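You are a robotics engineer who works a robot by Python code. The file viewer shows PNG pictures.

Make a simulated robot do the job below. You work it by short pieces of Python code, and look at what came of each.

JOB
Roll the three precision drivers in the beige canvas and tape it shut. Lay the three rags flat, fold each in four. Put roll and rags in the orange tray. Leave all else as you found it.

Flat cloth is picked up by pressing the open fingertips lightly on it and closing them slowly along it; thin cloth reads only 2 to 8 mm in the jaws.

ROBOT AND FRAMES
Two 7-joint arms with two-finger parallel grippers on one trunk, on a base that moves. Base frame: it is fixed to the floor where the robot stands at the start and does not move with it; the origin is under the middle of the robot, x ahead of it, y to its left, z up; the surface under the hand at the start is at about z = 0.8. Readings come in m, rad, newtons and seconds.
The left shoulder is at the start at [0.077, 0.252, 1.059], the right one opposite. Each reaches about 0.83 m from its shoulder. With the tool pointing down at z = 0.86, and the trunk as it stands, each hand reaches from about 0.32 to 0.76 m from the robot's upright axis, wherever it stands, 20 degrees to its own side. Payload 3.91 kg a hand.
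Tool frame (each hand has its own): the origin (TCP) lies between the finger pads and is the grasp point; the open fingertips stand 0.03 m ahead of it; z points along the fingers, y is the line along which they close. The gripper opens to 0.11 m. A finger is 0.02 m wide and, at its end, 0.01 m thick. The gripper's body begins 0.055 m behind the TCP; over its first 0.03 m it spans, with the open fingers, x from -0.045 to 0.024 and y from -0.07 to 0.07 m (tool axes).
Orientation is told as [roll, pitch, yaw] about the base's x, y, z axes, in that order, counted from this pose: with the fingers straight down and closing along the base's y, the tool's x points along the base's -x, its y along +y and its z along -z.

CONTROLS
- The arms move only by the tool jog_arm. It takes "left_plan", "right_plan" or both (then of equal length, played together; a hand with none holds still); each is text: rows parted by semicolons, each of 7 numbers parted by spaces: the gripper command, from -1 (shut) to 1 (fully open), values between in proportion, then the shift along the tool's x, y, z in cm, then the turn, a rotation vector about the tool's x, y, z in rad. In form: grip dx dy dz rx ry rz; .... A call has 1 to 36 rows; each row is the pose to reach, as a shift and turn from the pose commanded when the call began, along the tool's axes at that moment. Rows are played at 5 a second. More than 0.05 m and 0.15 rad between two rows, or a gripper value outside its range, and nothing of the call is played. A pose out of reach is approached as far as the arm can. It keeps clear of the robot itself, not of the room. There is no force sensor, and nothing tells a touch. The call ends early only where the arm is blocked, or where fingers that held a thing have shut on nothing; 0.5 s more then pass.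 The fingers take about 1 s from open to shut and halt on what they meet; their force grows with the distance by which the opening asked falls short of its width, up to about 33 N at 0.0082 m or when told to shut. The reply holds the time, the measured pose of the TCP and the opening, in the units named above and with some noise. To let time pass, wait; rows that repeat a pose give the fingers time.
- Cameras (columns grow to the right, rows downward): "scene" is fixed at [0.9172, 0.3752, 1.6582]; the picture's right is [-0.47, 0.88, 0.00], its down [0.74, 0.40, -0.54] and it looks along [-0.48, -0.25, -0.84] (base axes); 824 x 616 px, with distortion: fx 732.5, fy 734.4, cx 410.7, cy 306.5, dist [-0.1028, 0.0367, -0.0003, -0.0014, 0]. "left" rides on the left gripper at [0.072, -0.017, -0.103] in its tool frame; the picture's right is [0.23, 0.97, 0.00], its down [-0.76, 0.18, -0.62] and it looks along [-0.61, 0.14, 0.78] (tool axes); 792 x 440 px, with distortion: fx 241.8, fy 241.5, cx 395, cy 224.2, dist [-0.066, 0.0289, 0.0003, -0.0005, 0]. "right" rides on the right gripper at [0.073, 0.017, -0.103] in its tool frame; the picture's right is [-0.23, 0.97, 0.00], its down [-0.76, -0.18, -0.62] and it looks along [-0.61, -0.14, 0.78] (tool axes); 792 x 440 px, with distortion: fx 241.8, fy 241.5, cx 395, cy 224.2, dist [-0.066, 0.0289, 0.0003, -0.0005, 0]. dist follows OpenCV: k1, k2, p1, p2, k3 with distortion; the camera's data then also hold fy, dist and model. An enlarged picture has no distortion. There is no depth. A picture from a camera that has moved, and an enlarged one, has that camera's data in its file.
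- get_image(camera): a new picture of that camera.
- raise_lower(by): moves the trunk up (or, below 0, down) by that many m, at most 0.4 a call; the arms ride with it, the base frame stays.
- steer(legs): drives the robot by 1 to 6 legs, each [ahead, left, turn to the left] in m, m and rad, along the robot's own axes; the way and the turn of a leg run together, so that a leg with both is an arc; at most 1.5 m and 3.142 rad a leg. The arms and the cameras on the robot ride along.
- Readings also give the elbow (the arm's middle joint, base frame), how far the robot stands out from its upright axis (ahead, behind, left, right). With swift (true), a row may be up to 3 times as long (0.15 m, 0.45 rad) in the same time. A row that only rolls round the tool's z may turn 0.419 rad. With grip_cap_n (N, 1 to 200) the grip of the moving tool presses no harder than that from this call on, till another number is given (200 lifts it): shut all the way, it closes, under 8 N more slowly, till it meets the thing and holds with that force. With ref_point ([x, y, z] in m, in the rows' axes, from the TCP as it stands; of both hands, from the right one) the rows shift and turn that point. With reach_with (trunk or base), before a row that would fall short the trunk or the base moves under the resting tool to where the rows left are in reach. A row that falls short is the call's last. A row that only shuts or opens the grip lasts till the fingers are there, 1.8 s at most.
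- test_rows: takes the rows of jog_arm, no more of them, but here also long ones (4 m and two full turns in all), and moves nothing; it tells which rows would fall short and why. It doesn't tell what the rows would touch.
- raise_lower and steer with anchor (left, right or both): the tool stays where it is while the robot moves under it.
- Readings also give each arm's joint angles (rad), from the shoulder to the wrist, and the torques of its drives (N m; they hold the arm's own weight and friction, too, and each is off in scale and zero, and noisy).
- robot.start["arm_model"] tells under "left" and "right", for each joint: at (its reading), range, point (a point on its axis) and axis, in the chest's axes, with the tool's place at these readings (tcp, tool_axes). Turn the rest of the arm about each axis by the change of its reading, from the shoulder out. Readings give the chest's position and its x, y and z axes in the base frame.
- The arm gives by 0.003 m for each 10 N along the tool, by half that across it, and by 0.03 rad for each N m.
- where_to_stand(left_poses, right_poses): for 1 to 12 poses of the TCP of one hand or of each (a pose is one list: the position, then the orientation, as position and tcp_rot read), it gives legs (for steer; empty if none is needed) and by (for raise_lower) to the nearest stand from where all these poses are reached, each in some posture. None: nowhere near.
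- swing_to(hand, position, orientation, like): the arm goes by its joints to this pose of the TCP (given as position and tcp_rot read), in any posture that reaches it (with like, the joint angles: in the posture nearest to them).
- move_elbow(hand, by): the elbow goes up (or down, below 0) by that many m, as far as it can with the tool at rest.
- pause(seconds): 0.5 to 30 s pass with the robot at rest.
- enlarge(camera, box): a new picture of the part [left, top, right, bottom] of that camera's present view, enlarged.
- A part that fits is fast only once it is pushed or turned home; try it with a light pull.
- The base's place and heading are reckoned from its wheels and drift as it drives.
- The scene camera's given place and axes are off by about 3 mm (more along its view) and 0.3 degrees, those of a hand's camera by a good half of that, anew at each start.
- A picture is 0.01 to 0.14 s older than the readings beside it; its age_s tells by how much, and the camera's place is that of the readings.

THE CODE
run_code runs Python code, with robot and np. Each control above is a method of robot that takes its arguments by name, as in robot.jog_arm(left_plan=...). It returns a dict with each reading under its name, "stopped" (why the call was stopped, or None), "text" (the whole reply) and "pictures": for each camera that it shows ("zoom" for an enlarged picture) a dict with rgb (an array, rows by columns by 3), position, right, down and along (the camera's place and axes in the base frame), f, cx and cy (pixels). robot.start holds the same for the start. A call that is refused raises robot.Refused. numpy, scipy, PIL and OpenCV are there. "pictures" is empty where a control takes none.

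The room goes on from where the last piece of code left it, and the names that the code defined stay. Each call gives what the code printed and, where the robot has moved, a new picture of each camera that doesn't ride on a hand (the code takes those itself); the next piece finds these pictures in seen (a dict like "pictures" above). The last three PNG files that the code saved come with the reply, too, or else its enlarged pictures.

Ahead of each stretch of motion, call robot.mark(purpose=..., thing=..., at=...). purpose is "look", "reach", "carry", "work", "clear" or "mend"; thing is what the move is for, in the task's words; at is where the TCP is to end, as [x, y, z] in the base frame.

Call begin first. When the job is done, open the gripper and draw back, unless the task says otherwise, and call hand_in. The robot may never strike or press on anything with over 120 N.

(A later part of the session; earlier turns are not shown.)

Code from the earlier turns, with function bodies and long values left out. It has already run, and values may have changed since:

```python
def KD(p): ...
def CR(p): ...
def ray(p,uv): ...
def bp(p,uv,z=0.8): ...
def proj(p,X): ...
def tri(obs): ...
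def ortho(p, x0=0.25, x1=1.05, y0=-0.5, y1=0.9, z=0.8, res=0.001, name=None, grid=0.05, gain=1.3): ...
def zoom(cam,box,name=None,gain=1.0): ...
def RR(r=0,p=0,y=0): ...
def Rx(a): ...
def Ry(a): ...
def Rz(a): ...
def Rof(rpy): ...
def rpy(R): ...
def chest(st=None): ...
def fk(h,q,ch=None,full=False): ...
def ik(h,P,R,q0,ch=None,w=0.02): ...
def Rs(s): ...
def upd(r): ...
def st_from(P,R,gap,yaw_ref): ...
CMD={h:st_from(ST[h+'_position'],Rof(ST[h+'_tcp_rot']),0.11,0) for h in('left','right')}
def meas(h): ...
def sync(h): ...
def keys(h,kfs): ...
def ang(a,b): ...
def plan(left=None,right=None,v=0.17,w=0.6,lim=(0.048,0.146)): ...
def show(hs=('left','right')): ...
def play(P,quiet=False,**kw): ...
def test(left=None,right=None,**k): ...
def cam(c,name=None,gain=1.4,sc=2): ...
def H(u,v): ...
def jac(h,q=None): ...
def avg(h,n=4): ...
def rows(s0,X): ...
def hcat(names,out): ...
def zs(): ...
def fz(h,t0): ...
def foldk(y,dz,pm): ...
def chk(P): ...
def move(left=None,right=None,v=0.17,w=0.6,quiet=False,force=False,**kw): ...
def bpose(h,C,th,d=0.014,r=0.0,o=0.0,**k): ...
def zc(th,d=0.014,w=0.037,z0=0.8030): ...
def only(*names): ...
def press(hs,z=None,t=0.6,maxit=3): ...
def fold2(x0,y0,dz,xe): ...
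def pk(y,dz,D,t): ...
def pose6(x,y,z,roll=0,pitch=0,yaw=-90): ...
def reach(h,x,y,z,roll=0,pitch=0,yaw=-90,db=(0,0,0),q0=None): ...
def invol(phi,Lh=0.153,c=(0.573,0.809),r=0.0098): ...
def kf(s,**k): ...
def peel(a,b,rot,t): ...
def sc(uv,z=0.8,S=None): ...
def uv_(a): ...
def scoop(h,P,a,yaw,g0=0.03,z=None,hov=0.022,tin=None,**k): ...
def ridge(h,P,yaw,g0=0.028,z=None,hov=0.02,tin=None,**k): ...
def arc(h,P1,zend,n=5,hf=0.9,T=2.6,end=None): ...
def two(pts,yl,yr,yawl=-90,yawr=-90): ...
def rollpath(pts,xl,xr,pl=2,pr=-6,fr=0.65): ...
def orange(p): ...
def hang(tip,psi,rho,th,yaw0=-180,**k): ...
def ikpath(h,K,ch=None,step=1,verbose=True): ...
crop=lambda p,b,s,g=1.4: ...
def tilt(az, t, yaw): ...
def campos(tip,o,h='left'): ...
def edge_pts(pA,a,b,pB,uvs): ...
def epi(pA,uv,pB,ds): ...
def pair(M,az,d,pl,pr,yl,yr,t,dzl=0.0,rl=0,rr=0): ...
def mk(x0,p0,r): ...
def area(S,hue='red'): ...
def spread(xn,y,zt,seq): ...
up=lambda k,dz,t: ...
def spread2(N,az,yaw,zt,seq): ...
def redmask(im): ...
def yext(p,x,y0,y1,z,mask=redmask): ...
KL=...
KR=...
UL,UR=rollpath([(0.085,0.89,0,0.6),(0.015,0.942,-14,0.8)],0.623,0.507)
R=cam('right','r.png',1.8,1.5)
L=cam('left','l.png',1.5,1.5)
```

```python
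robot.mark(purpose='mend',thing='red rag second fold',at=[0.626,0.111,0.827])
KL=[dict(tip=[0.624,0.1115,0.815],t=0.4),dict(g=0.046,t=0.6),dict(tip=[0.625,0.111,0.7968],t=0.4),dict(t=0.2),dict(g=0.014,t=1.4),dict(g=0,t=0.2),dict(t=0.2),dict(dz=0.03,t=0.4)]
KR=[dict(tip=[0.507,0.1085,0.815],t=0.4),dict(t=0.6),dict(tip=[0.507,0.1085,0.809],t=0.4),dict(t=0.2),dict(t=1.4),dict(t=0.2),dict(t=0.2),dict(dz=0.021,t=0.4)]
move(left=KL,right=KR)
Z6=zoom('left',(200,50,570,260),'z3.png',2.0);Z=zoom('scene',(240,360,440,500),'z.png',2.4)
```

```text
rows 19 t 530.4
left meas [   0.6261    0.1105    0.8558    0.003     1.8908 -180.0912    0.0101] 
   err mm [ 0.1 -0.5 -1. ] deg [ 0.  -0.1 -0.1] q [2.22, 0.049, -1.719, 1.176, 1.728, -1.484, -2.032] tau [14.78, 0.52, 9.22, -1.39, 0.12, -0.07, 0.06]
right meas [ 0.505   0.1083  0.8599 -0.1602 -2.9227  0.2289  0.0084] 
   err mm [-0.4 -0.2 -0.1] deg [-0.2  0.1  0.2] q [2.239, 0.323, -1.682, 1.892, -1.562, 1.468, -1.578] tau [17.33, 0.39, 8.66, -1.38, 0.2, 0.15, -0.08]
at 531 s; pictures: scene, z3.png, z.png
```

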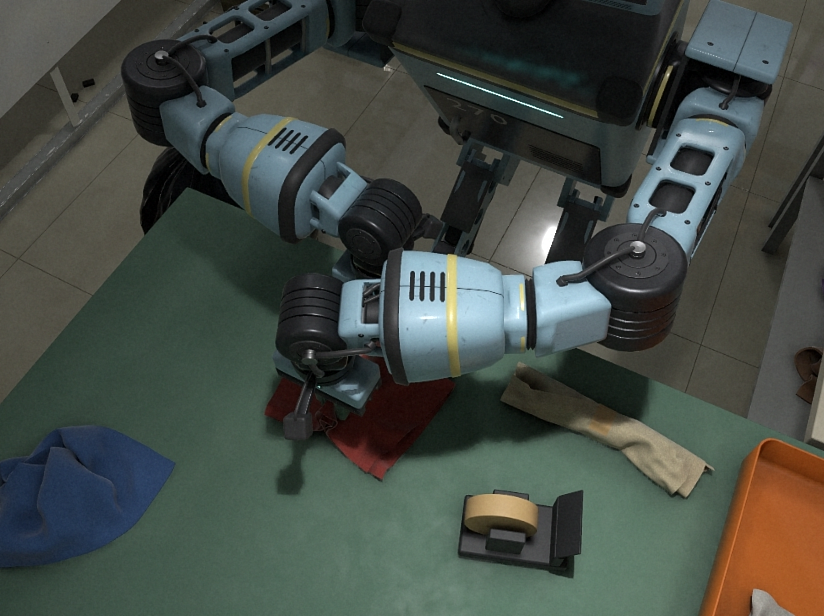

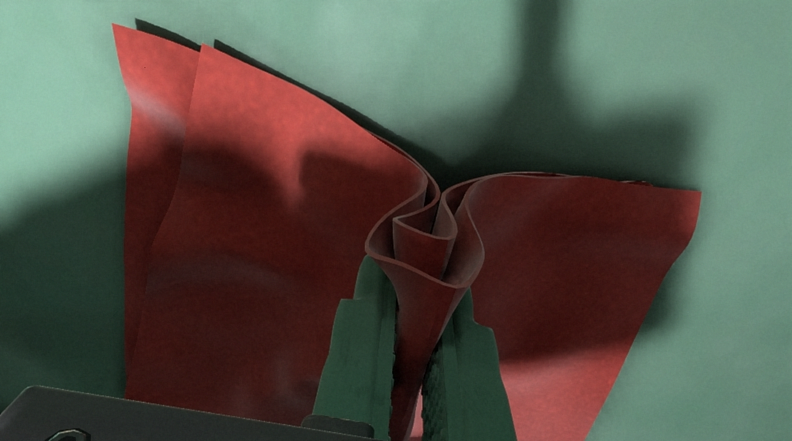

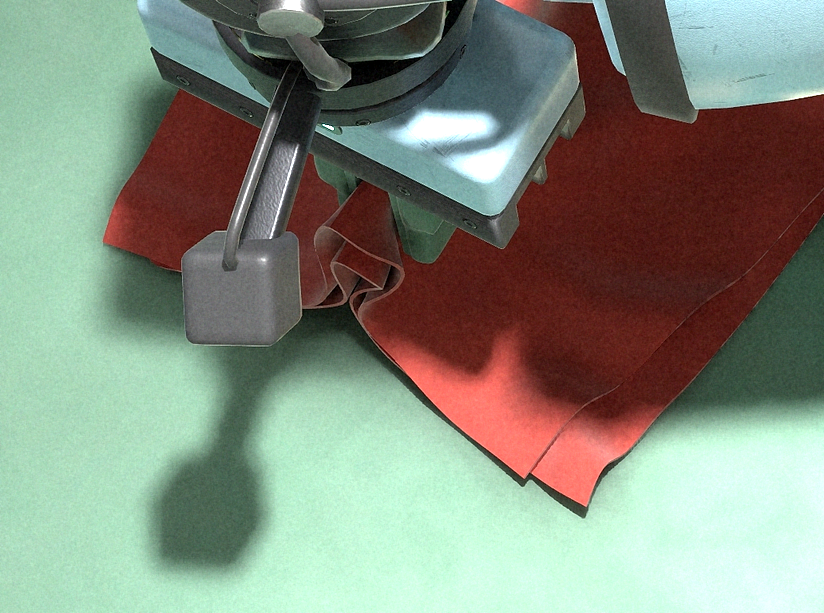

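```python
def rp2(pts,dzl=-0.007):
    UL,UR=rollpath(pts,0.625,0.507)
    for k,p in zip(UL,pts): k['tip'][2]+=dzl*min(1,max(0,(p[1]-0.812)/0.03))
    return UL,UR
UL,UR=rp2([(0.085,0.89,0,0.6),(0.018,0.938,-14,0.8)])
robot.mark(purpose='work',thing='red rag second fold',at=[0.626,0.025,0.958])
move(left=UL,right=UR)
S=cam('scene','s.png',1.7,1.5);R=cam('right','r.png',2.0,1.5);L=cam('left','l.png',1.7,1.5)
```

```text
rows 7 t 532.4
left meas [   0.6258    0.0257    0.9589  -14.3206    2.1432 -180.0941    0.0098] 
   err mm [-0.2  0.4  0.6] deg [-0.3  0.1 -0.1] q [2.311, -0.084, -1.543, 0.986, 1.852, -1.471, -2.061] tau [13.62, 2.34, 8.36, -1.08, 0.15, 0.37, 0.11]
right meas [ 0.504   0.0205  0.9679 -8.7776 -5.6547 -0.1154  0.0084] 
   err mm [ 0.1 -0.2  0.4] deg [ 0.3  0.3 -0.1] q [2.473, 0.504, -1.618, 1.991, -1.375, 1.702, -1.66] tau [15.93, -0.68, 7.45, -3.06, 0.07, 0.3, -0.06]
at 534 s; pictures: scene, s.png, r.png, l.png
```

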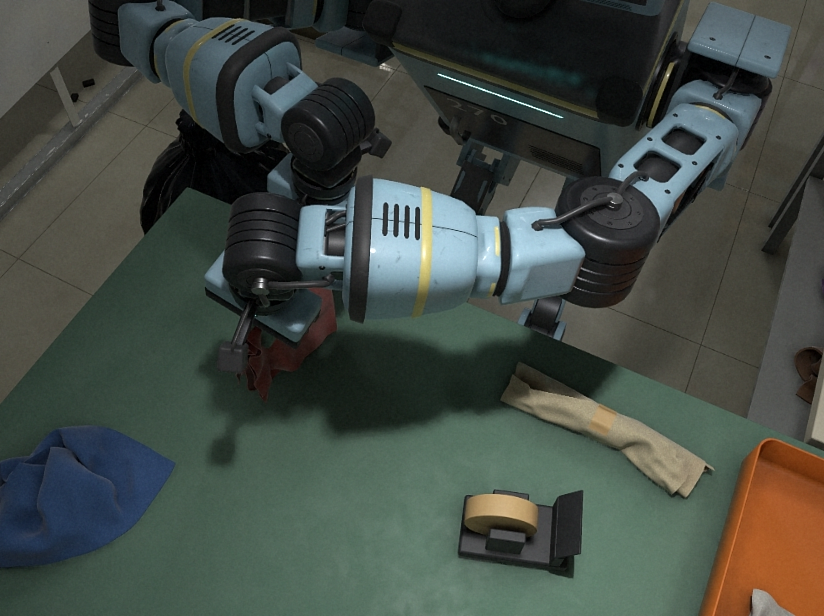

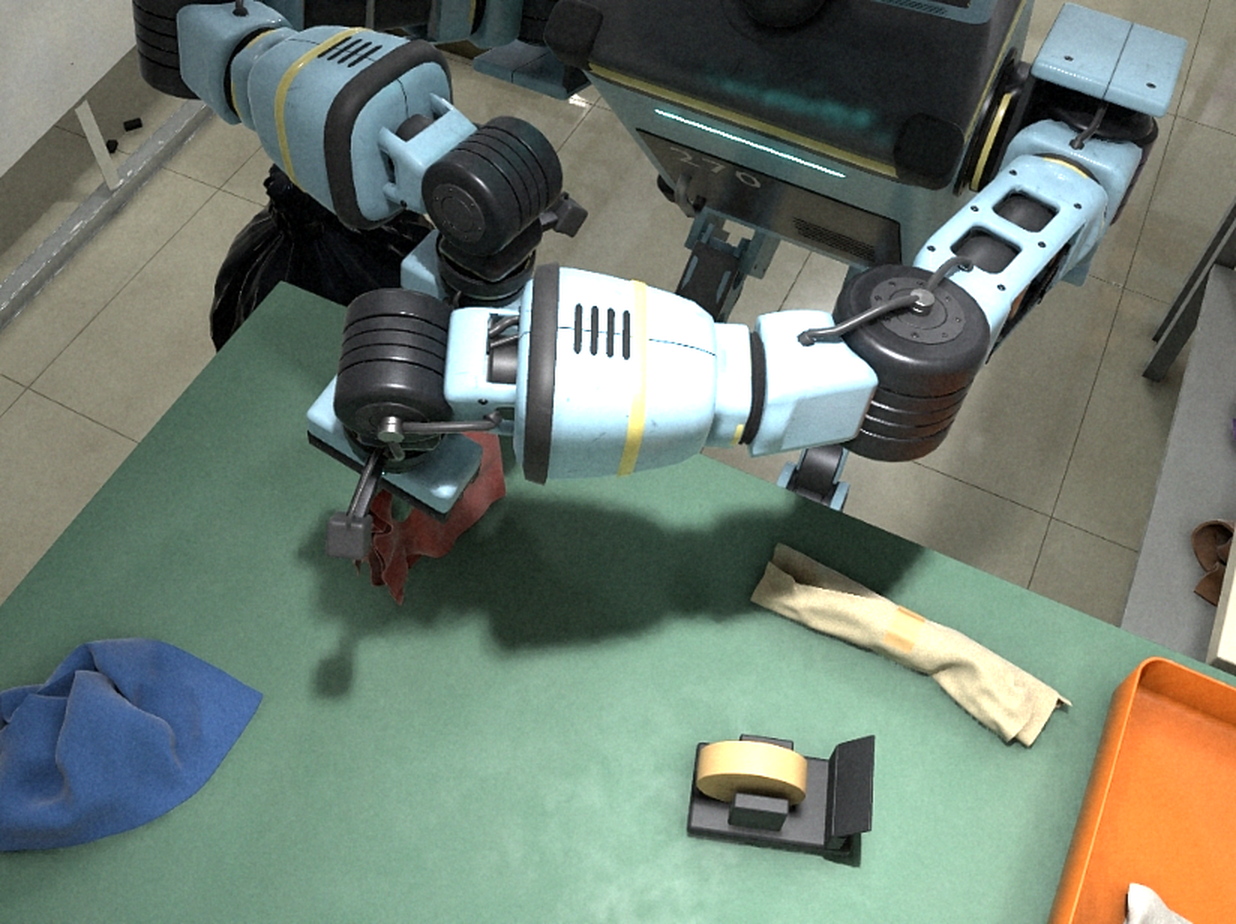

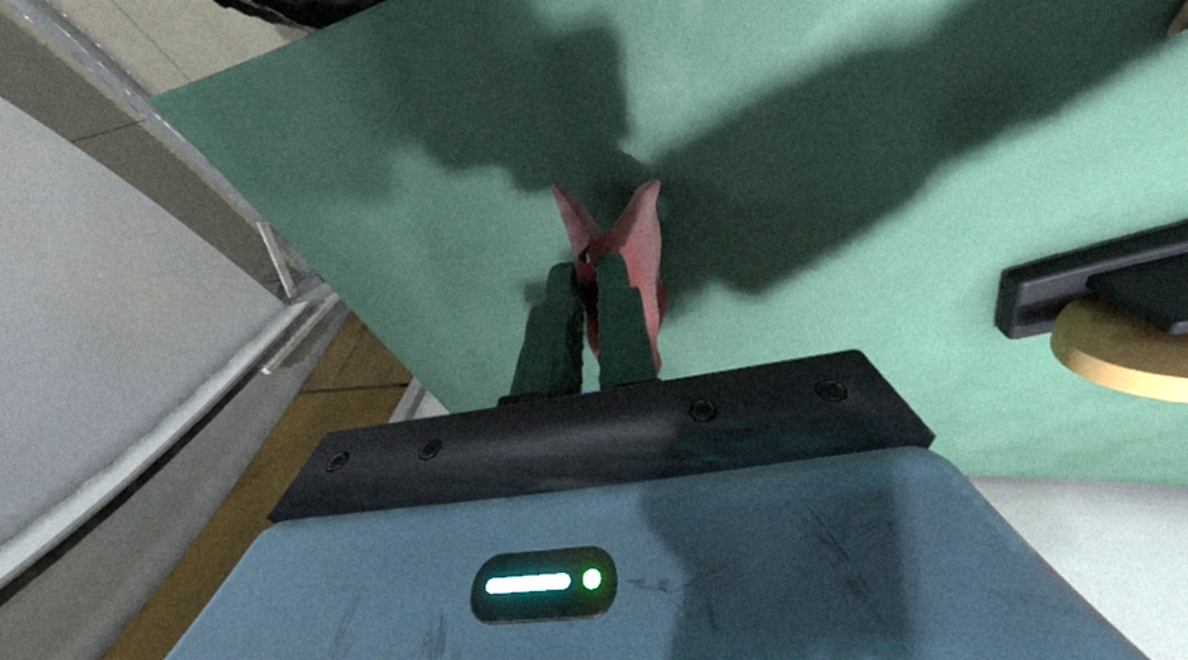

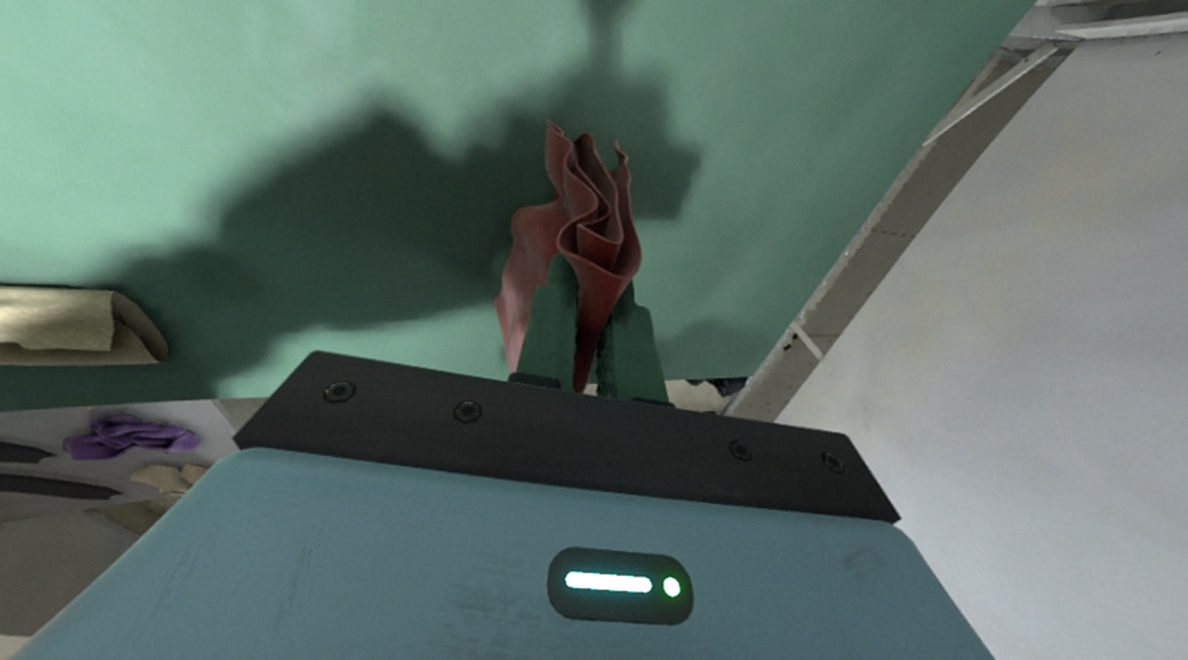

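```python
y0=0.018
UL,UR=rp2([(y0+.025,0.920,-20,0.4),(y0+.062,0.900,-25,0.4),(y0+.112,0.851,-30,0.6),(y0+.14,0.824,-33,0.4),(y0+.156,0.814,-35,0.4)],-0.005)
move(left=UL,right=UR)
S=cam('scene','s.png',1.7,1.5);R=cam('right','r.png',2.0,1.5);L=cam('left','l.png',1.7,1.5)
```

```text
rows 11 t 536.4
left meas [   0.626     0.1911    0.8362  -35.064     1.8    -180.0415    0.0096] 
   err mm [ 0.1 -0.1 -0.2] deg [-0.1 -0.2 -0. ] q [1.95, 0.557, -1.463, 1.527, 1.812, -1.094, -2.272] tau [13.08, 0.26, 10.45, 0.31, 0.21, 0.57, 0.1]
right meas [  0.5034   0.1835   0.8419 -22.6198  -6.0636   0.1235   0.0084] 
   err mm [-0.7 -0.1  0.4] deg [ 0.1 -0.1  0.1] q [2.281, -0.143, -1.822, 1.484, -1.497, 1.714, -1.525] tau [16.28, 1.54, 7.58, -1.74, 0.1, 0.33, -0.09]
at 536 s; pictures: scene, s.png, r.png, l.png
```

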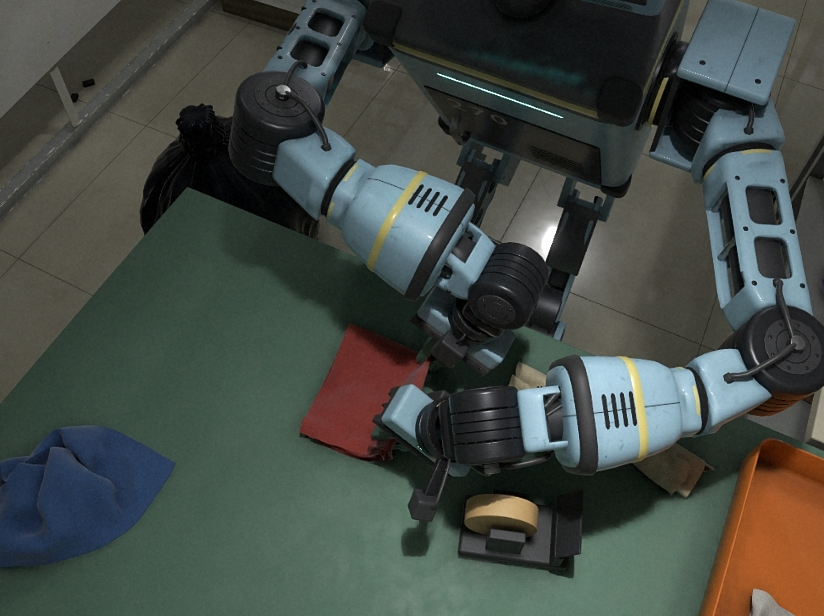

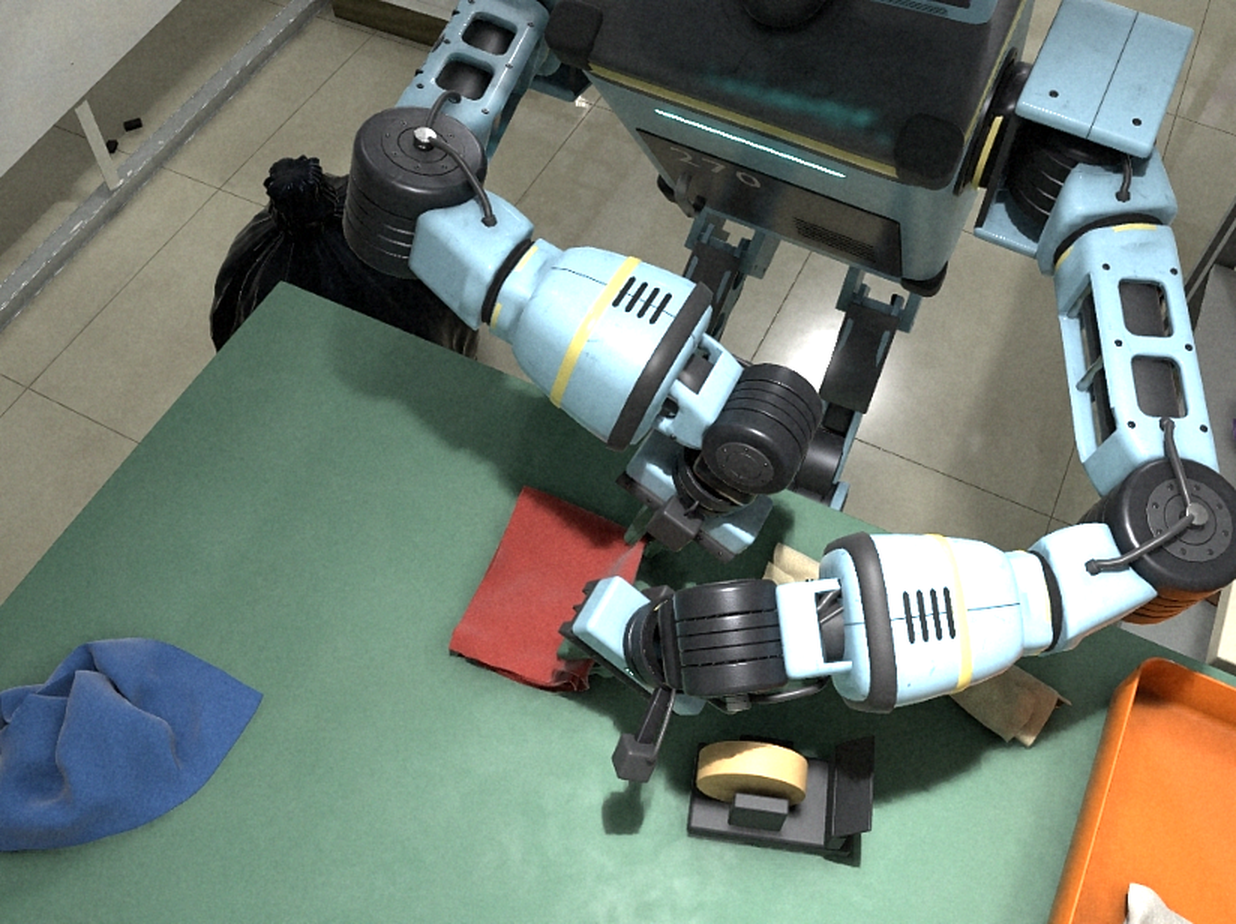

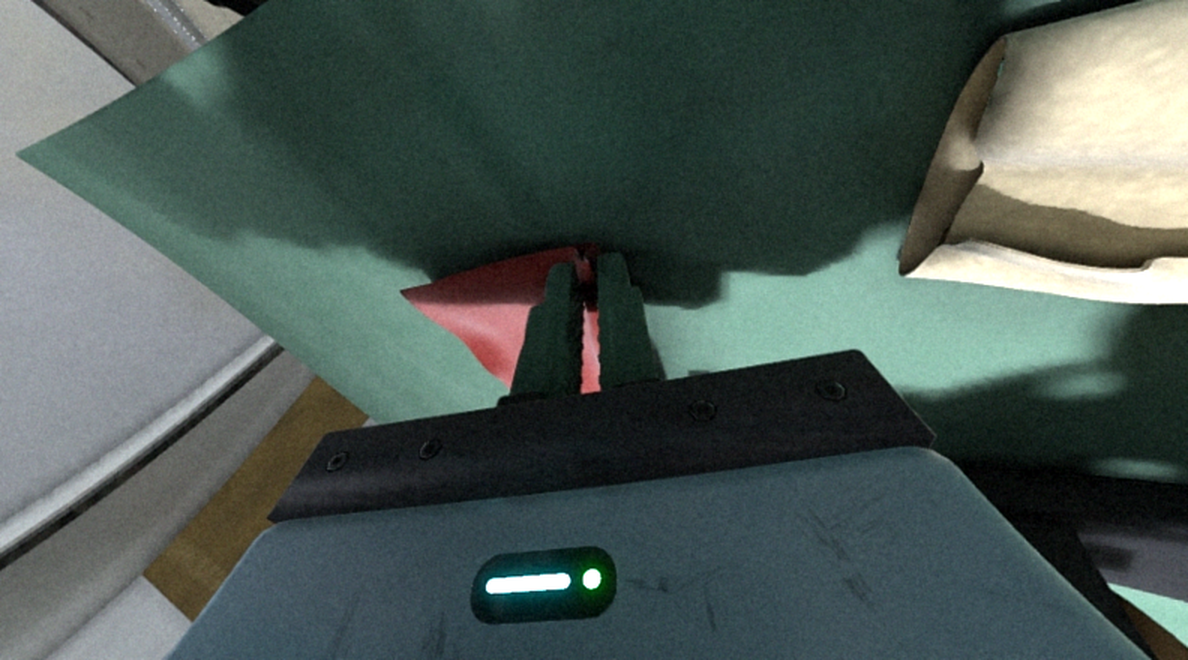

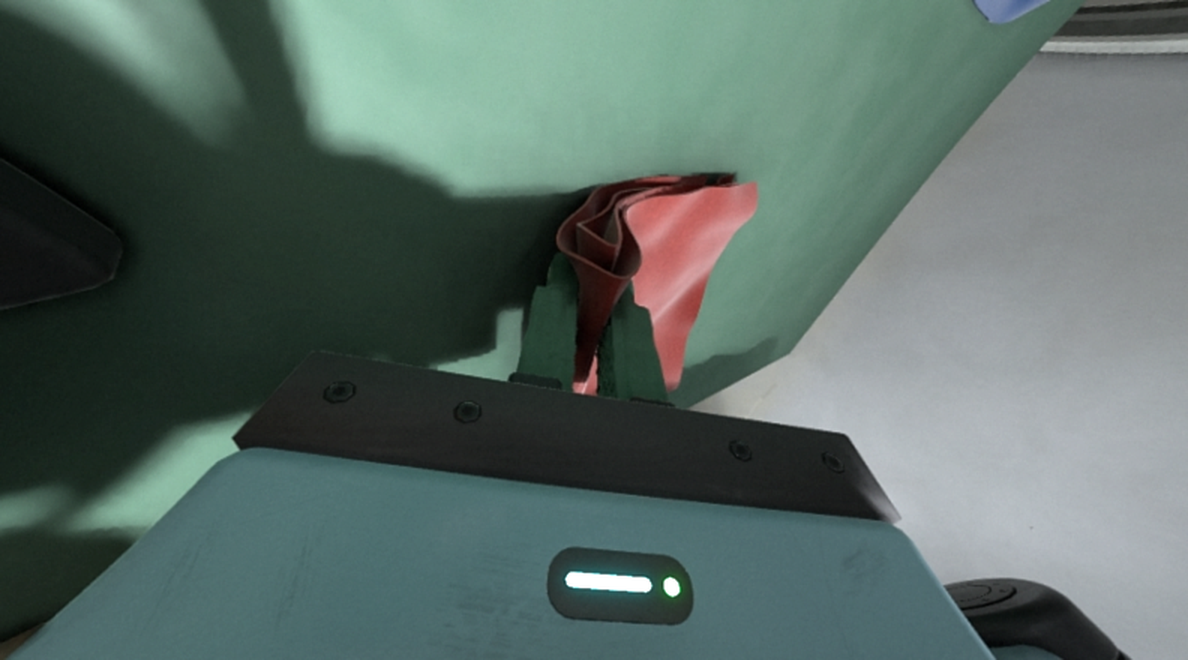

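```python
robot.mark(purpose='clear',thing='folded red rag',at=[0.49,0.0,0.92])
move(right=[dict(g=0.02,t=0.4),dict(dy=0.012,dz=0.003,dx=-0.004,t=0.4),dict(dz=0.04,dx=-0.008,t=0.4),dict(p=[0.485,0.09,0.915],roll=-8,pitch=-9,g=0.03,t=0.8),dict(p=[0.485,0.0,0.92],roll=0,pitch=-12,yaw=0,g=0.036,t=0.8)])
S=cam('scene');R=cam('right','r.png',2.0,1.5)
Z=zoom('scene',(280,305,450,480),'z.png',2.0);Z4=zoom('right',(440,60,700,260),'z2.png',2.2)
```

```text
rows 14 t 539.8
right meas [  0.4844  -0.0009   0.9195   0.2172 -12.0896  -0.056    0.0355] 
   err mm [-0.6 -0.9 -0.5] deg [ 0.2 -0.1 -0.1] q [2.417, 0.686, -1.679, 2.244, -1.578, 1.485, -1.581] tau [13.74, -1.22, 7.39, -2.25, -0.06, 0.13, -0.05]
at 540 s; pictures: scene, r.png, z.png, z2.png
```

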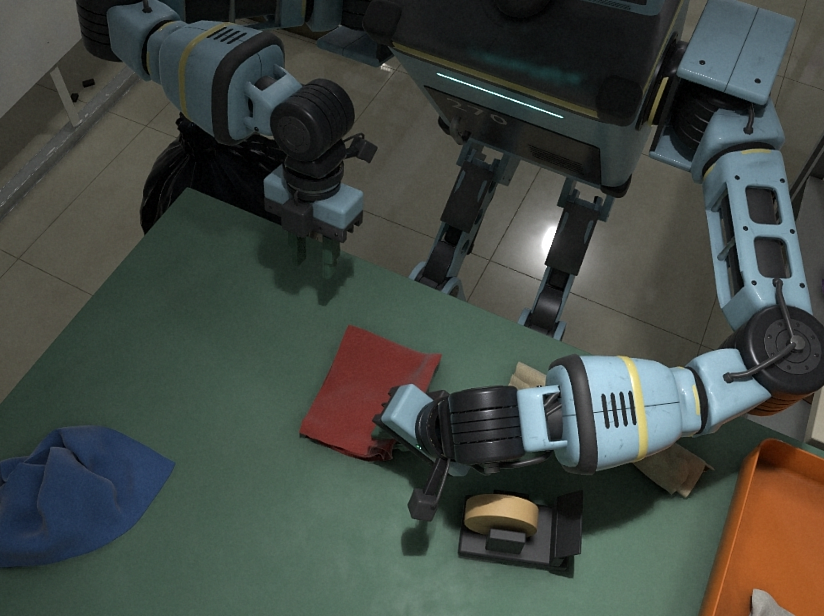

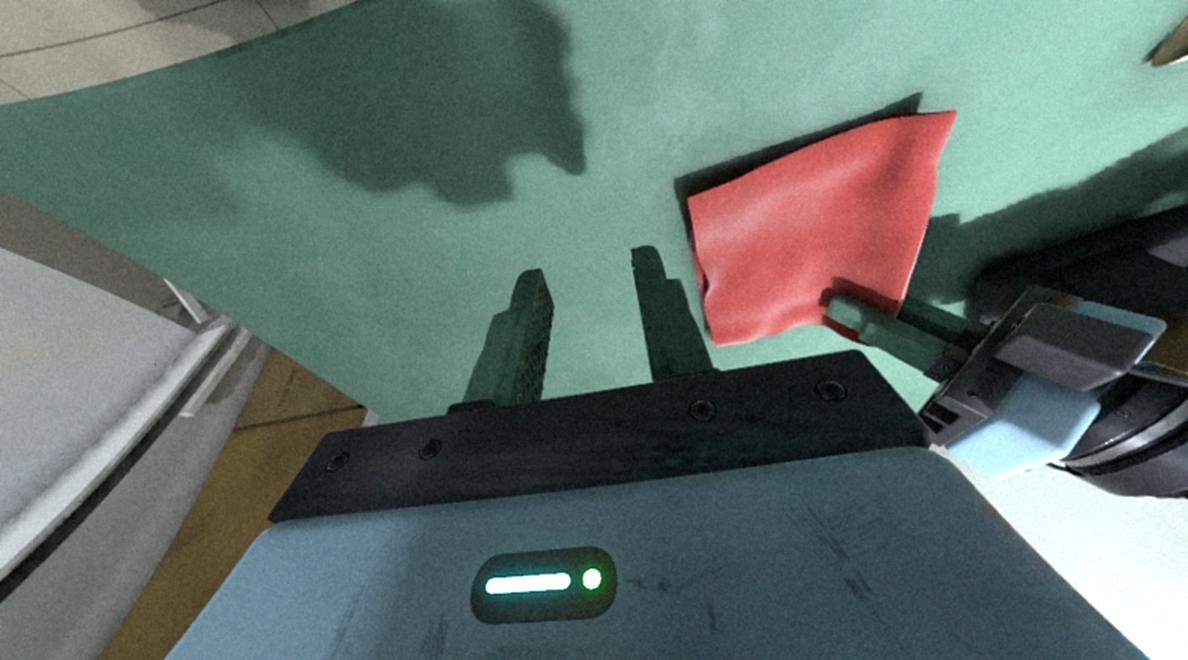

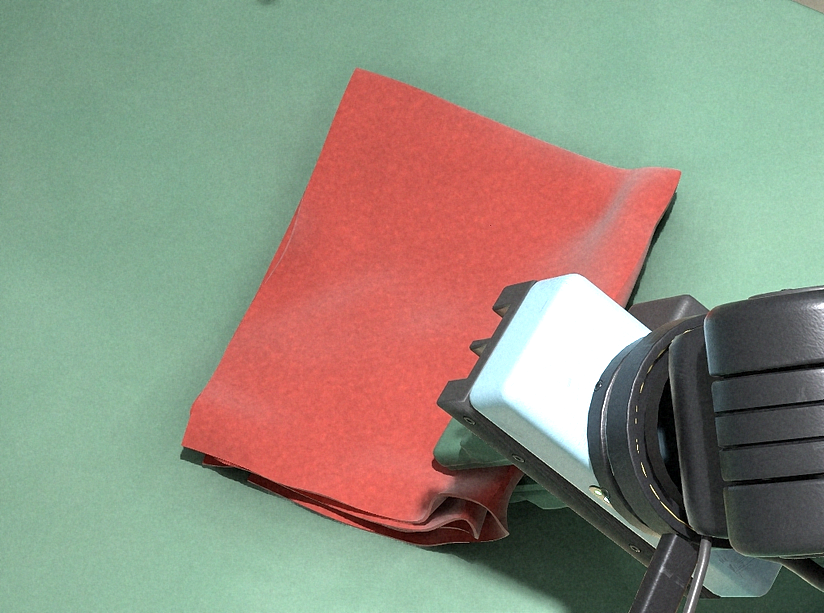

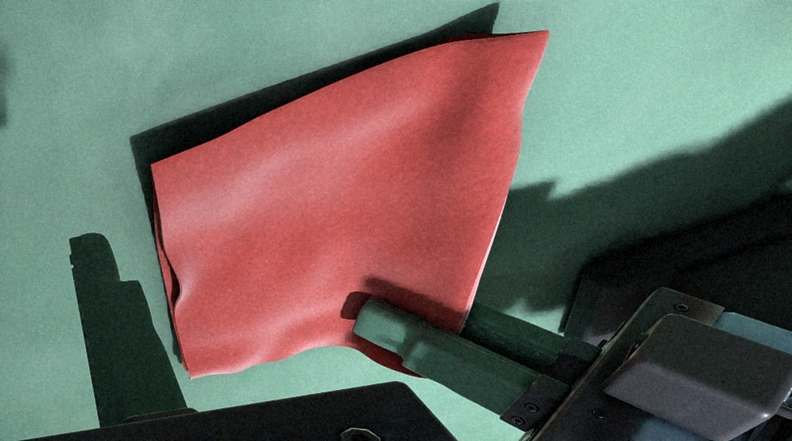

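```python
Z4=zoom('right',(440,55,650,175),'z2.png',7.0);Z6=zoom('left',(360,95,530,200),'z3.png',3.0)
print(tri([(Z,(357,69)),(R,(688/1.5,198/1.5))]),tri([(Z,(680,172)),(R,(955/1.5,111/1.5))]),tri([(Z,(183,445)),(R,(717/1.5,346/1.5))]))
```

```text
(array([0.5074, 0.0577, 0.8178]), [0.0038, 0.0038]) (array([0.4914, 0.1893, 0.8189]), [0.0039, 0.0039]) (array([0.6668, 0.0809, 0.8102]), [0.0031, 0.0031])
at 540 s; pictures: z2.png, z3.png
```

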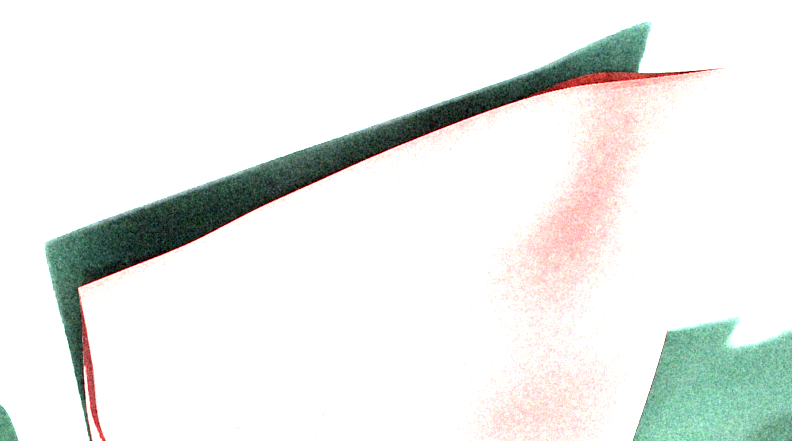

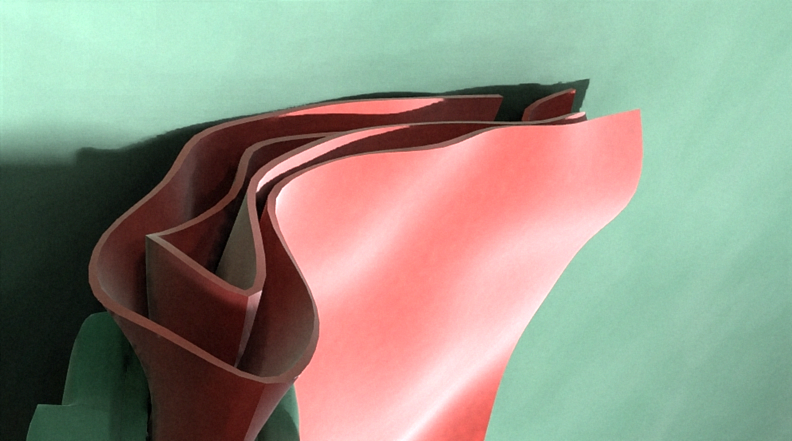

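```python
K1=[hang((0.62,0.165,0.865),0,-22,-8,t=0.8),hang((0.595,0.168,0.955),3,-8,-24,t=0.8),hang((0.565,0.24,1.075),25,-3,-33,t=1.2)]
K2=[hang((0.59,0.47,1.11),70,-22,-33,t=1.6),hang((0.58,0.74,1.085),122,-33,-24,t=1.6),hang((0.572,0.915,1.02),140,-44,-18,t=1.2)]
o=tilt(-45,20,-45)
KR=[dict(t=0.8),dict(t=0.8),dict(t=1.2,p=[0.52,-0.03,0.93],yaw=-8),dict(tip=[0.70,-0.03,0.915],t=1.6,g=0.042,**tilt(-30,18,-32)),dict(tip=[0.755,-0.03,0.885],t=1.6,**o),dict(t=1.2)]
print(ikpath('left',K1+K2,step=5));test(left=K1+K2,right=KR)
```

```text
0 [   0.63    0.19    0.84  -35.      2.   -180.  ] [ 1.94  0.55 -1.47  1.52  1.81 -1.09 -2.28] 0.0 0.0
5 [   0.61    0.17    0.91  -17.93  -12.55 -176.12] [ 2.19  0.49 -1.54  1.73  1.52 -1.25 -1.85] 0.0 0.0
10 [   0.57    0.18    1.03    0.39  -27.94 -170.33] [ 2.51  0.39 -1.55  1.89  1.46 -1.59 -1.47] 0.0 0.0
15 [   0.55    0.25    1.11   12.94  -31.52 -153.03] [ 2.69  0.47 -1.54  1.91  1.55 -1.83 -1.23] 0.0 0.0
20 [   0.57    0.39    1.13   20.76  -31.75 -123.31] [ 2.73  0.78 -1.58  1.93  1.45 -1.91 -1.02] 0.0 0.0
25 [  0.58   0.56   1.13  29.11 -26.49 -88.46] [ 2.73  1.06 -1.64  1.85  1.27 -1.95 -0.83] 0.0 0.0
30 [  0.57   0.72   1.11  37.49 -15.08 -55.94] [ 2.71  1.21 -1.72  1.57  1.03 -1.9  -0.77] 0.0 0.0
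35 [  0.57   0.88   1.05  44.32 -15.32 -39.9 ] [ 2.6   1.33 -1.78  1.27  0.85 -1.52 -0.73] 0.0 0.0
[]
36 rows: every row is in reach
at 540 s; pictures: scene
```

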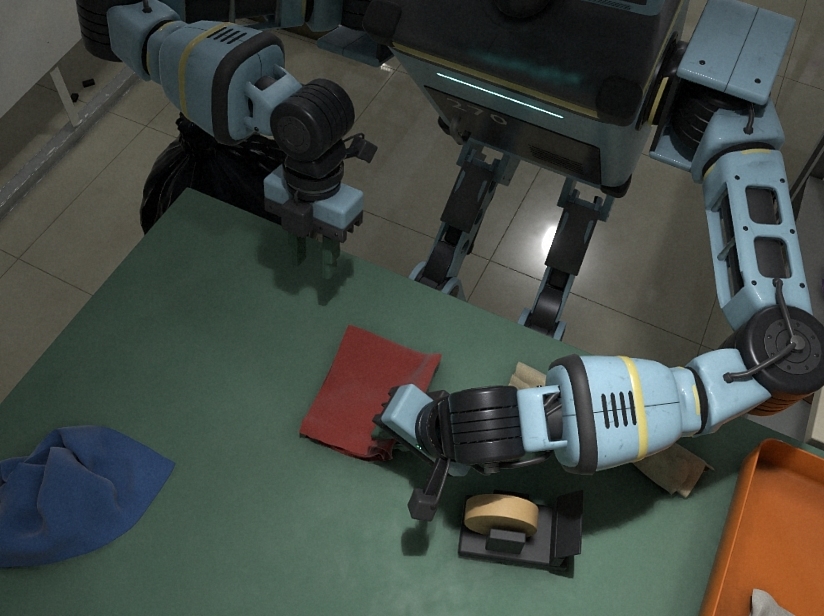

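```python
robot.mark(purpose='carry',thing='folded red rag',at=[0.477,0.857,0.846])
move(left=K1,right=KR[:3])
Z=zoom('scene',(360,230,590,460),'z.png',1.9);L=cam('left','l.png',1.4,1.5)
```

```text
rows 14 t 543.0
left meas [   0.5498    0.2348    1.1001   11.1551  -31.4264 -157.2435    0.0098] 
   err mm [ 0.2  0.5 -0. ] deg [ 0.2  0.  -0. ] q [2.719, 0.442, -1.562, 1.906, 1.578, -1.775, -1.285] tau [10.69, 0.71, 8.15, -3.04, -0.45, -0.2, 0.09]
right meas [  0.52    -0.0301   0.9301   0.0711 -11.8121  -7.9101   0.0355] 
   err mm [ 0.  -0.1  0.1] deg [0.1 0.2 0.1] q [2.417, 0.757, -1.672, 2.143, -1.56, 1.497, -1.62] tau [14.12, -1.7, 7.67, -2.57, -0.13, 0.08, -0.14]
at 544 s; pictures: scene, z.png, l.png
```

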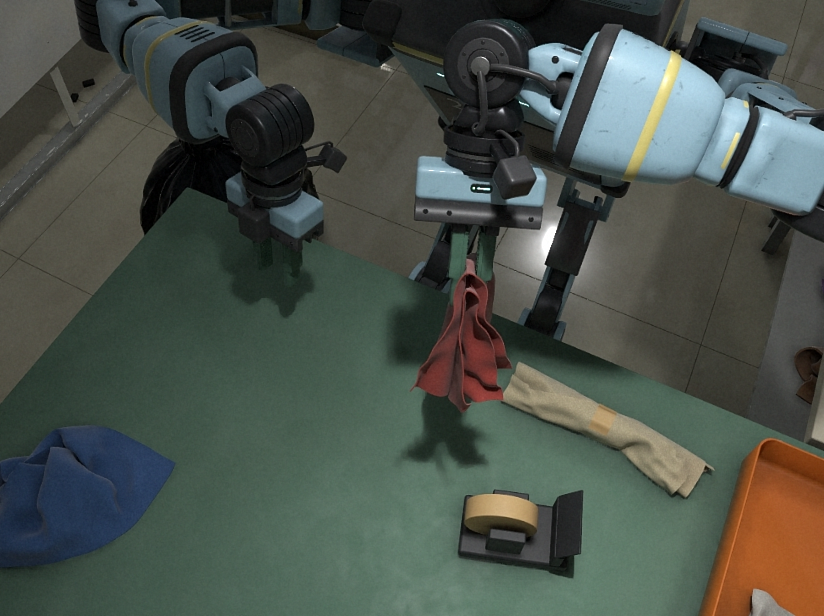

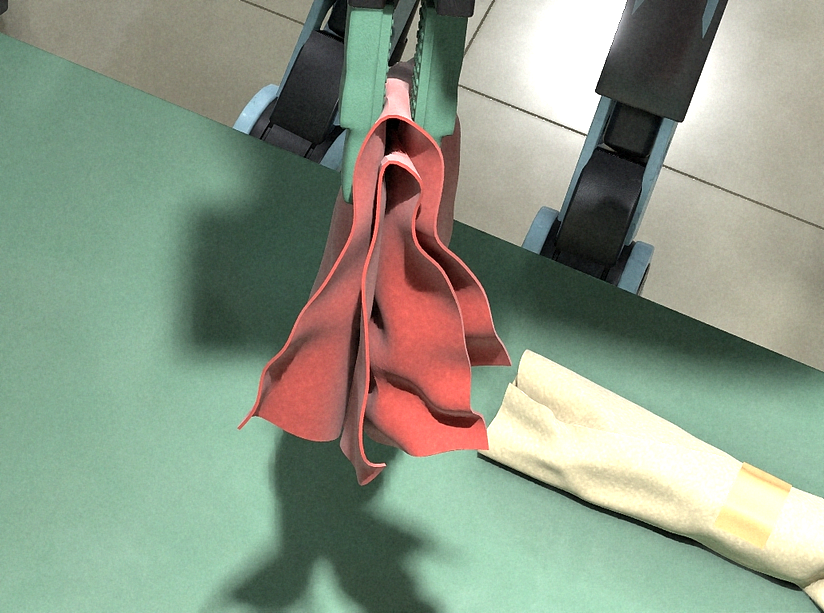

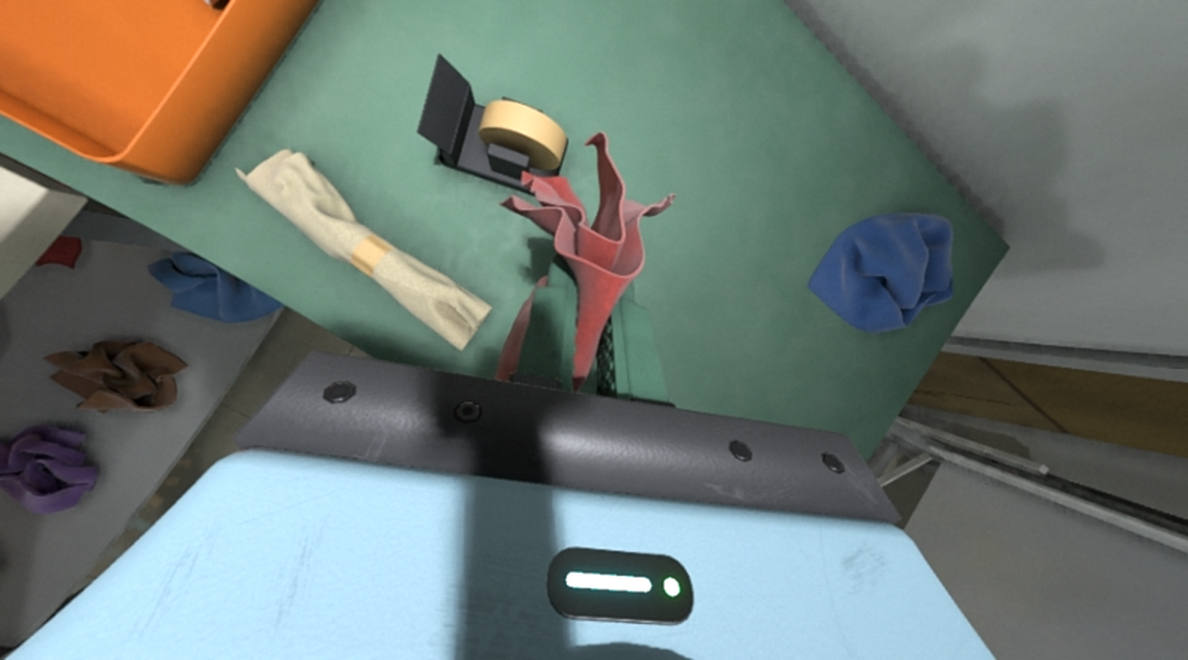

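```python
import inspect
print(CMD)
S=robot.get_image(camera="scene")["pictures"]["scene"]
from PIL import Image
Image.fromarray(S['rgb']).resize((1236,924),Image.LANCZOS).save('s.png')
pl=cam('left','l.png')
pr=cam('right','r.png')
print(K2); print(KR)
```

```text
{'left': array([   0.5496,    0.2343,    1.1001,   10.9758,  -31.4466, -157.2099,    0.    ]), 'right': array([  0.52 ,  -0.03 ,   0.93 ,   0.   , -12.   ,  -8.   ,   0.036])}
[{'tip': [0.59, 0.47, 1.11], 'roll': np.float64(23.8497930731517), 'pitch': np.float64(-31.766385091004768), 'yaw': np.float64(-110.28699027476036), 't': 1.6}, {'tip': [0.58, 0.74, 1.085], 'roll': np.float64(37.48797423119008), 'pitch': np.float64(-15.077973776920281), 'yaw': np.float64(-55.937379676779265), 't': 1.6}, {'tip': [0.572, 0.915, 1.02], 'roll': np.float64(44.80747154880378), 'pitch': np.float64(-15.361175017034569), 'yaw': np.float64(-39.04134863994782), 't': 1.2}]
[{'t': 0.8}, {'t': 0.8}, {'t': 1.2, 'p': [0.52, -0.03, 0.93], 'yaw': -8}, {'tip': [0.7, -0.03, 0.915], 't': 1.6, 'g': 0.042, 'roll': np.float64(-8.888291822922971), 'pitch': np.float64(-15.716002543423143), 'yaw': np.float64(-30.770868729985793)}, {'tip': [0.755, -0.03, 0.885], 't': 1.6, 'roll': np.float64(-13.995445358891397), 'pitch': np.float64(-14.432755043267372), 'yaw': np.float64(-43.21917889371418)}, {'t': 1.2}]
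at 544 s; pictures: s.png, l.png, r.png
```

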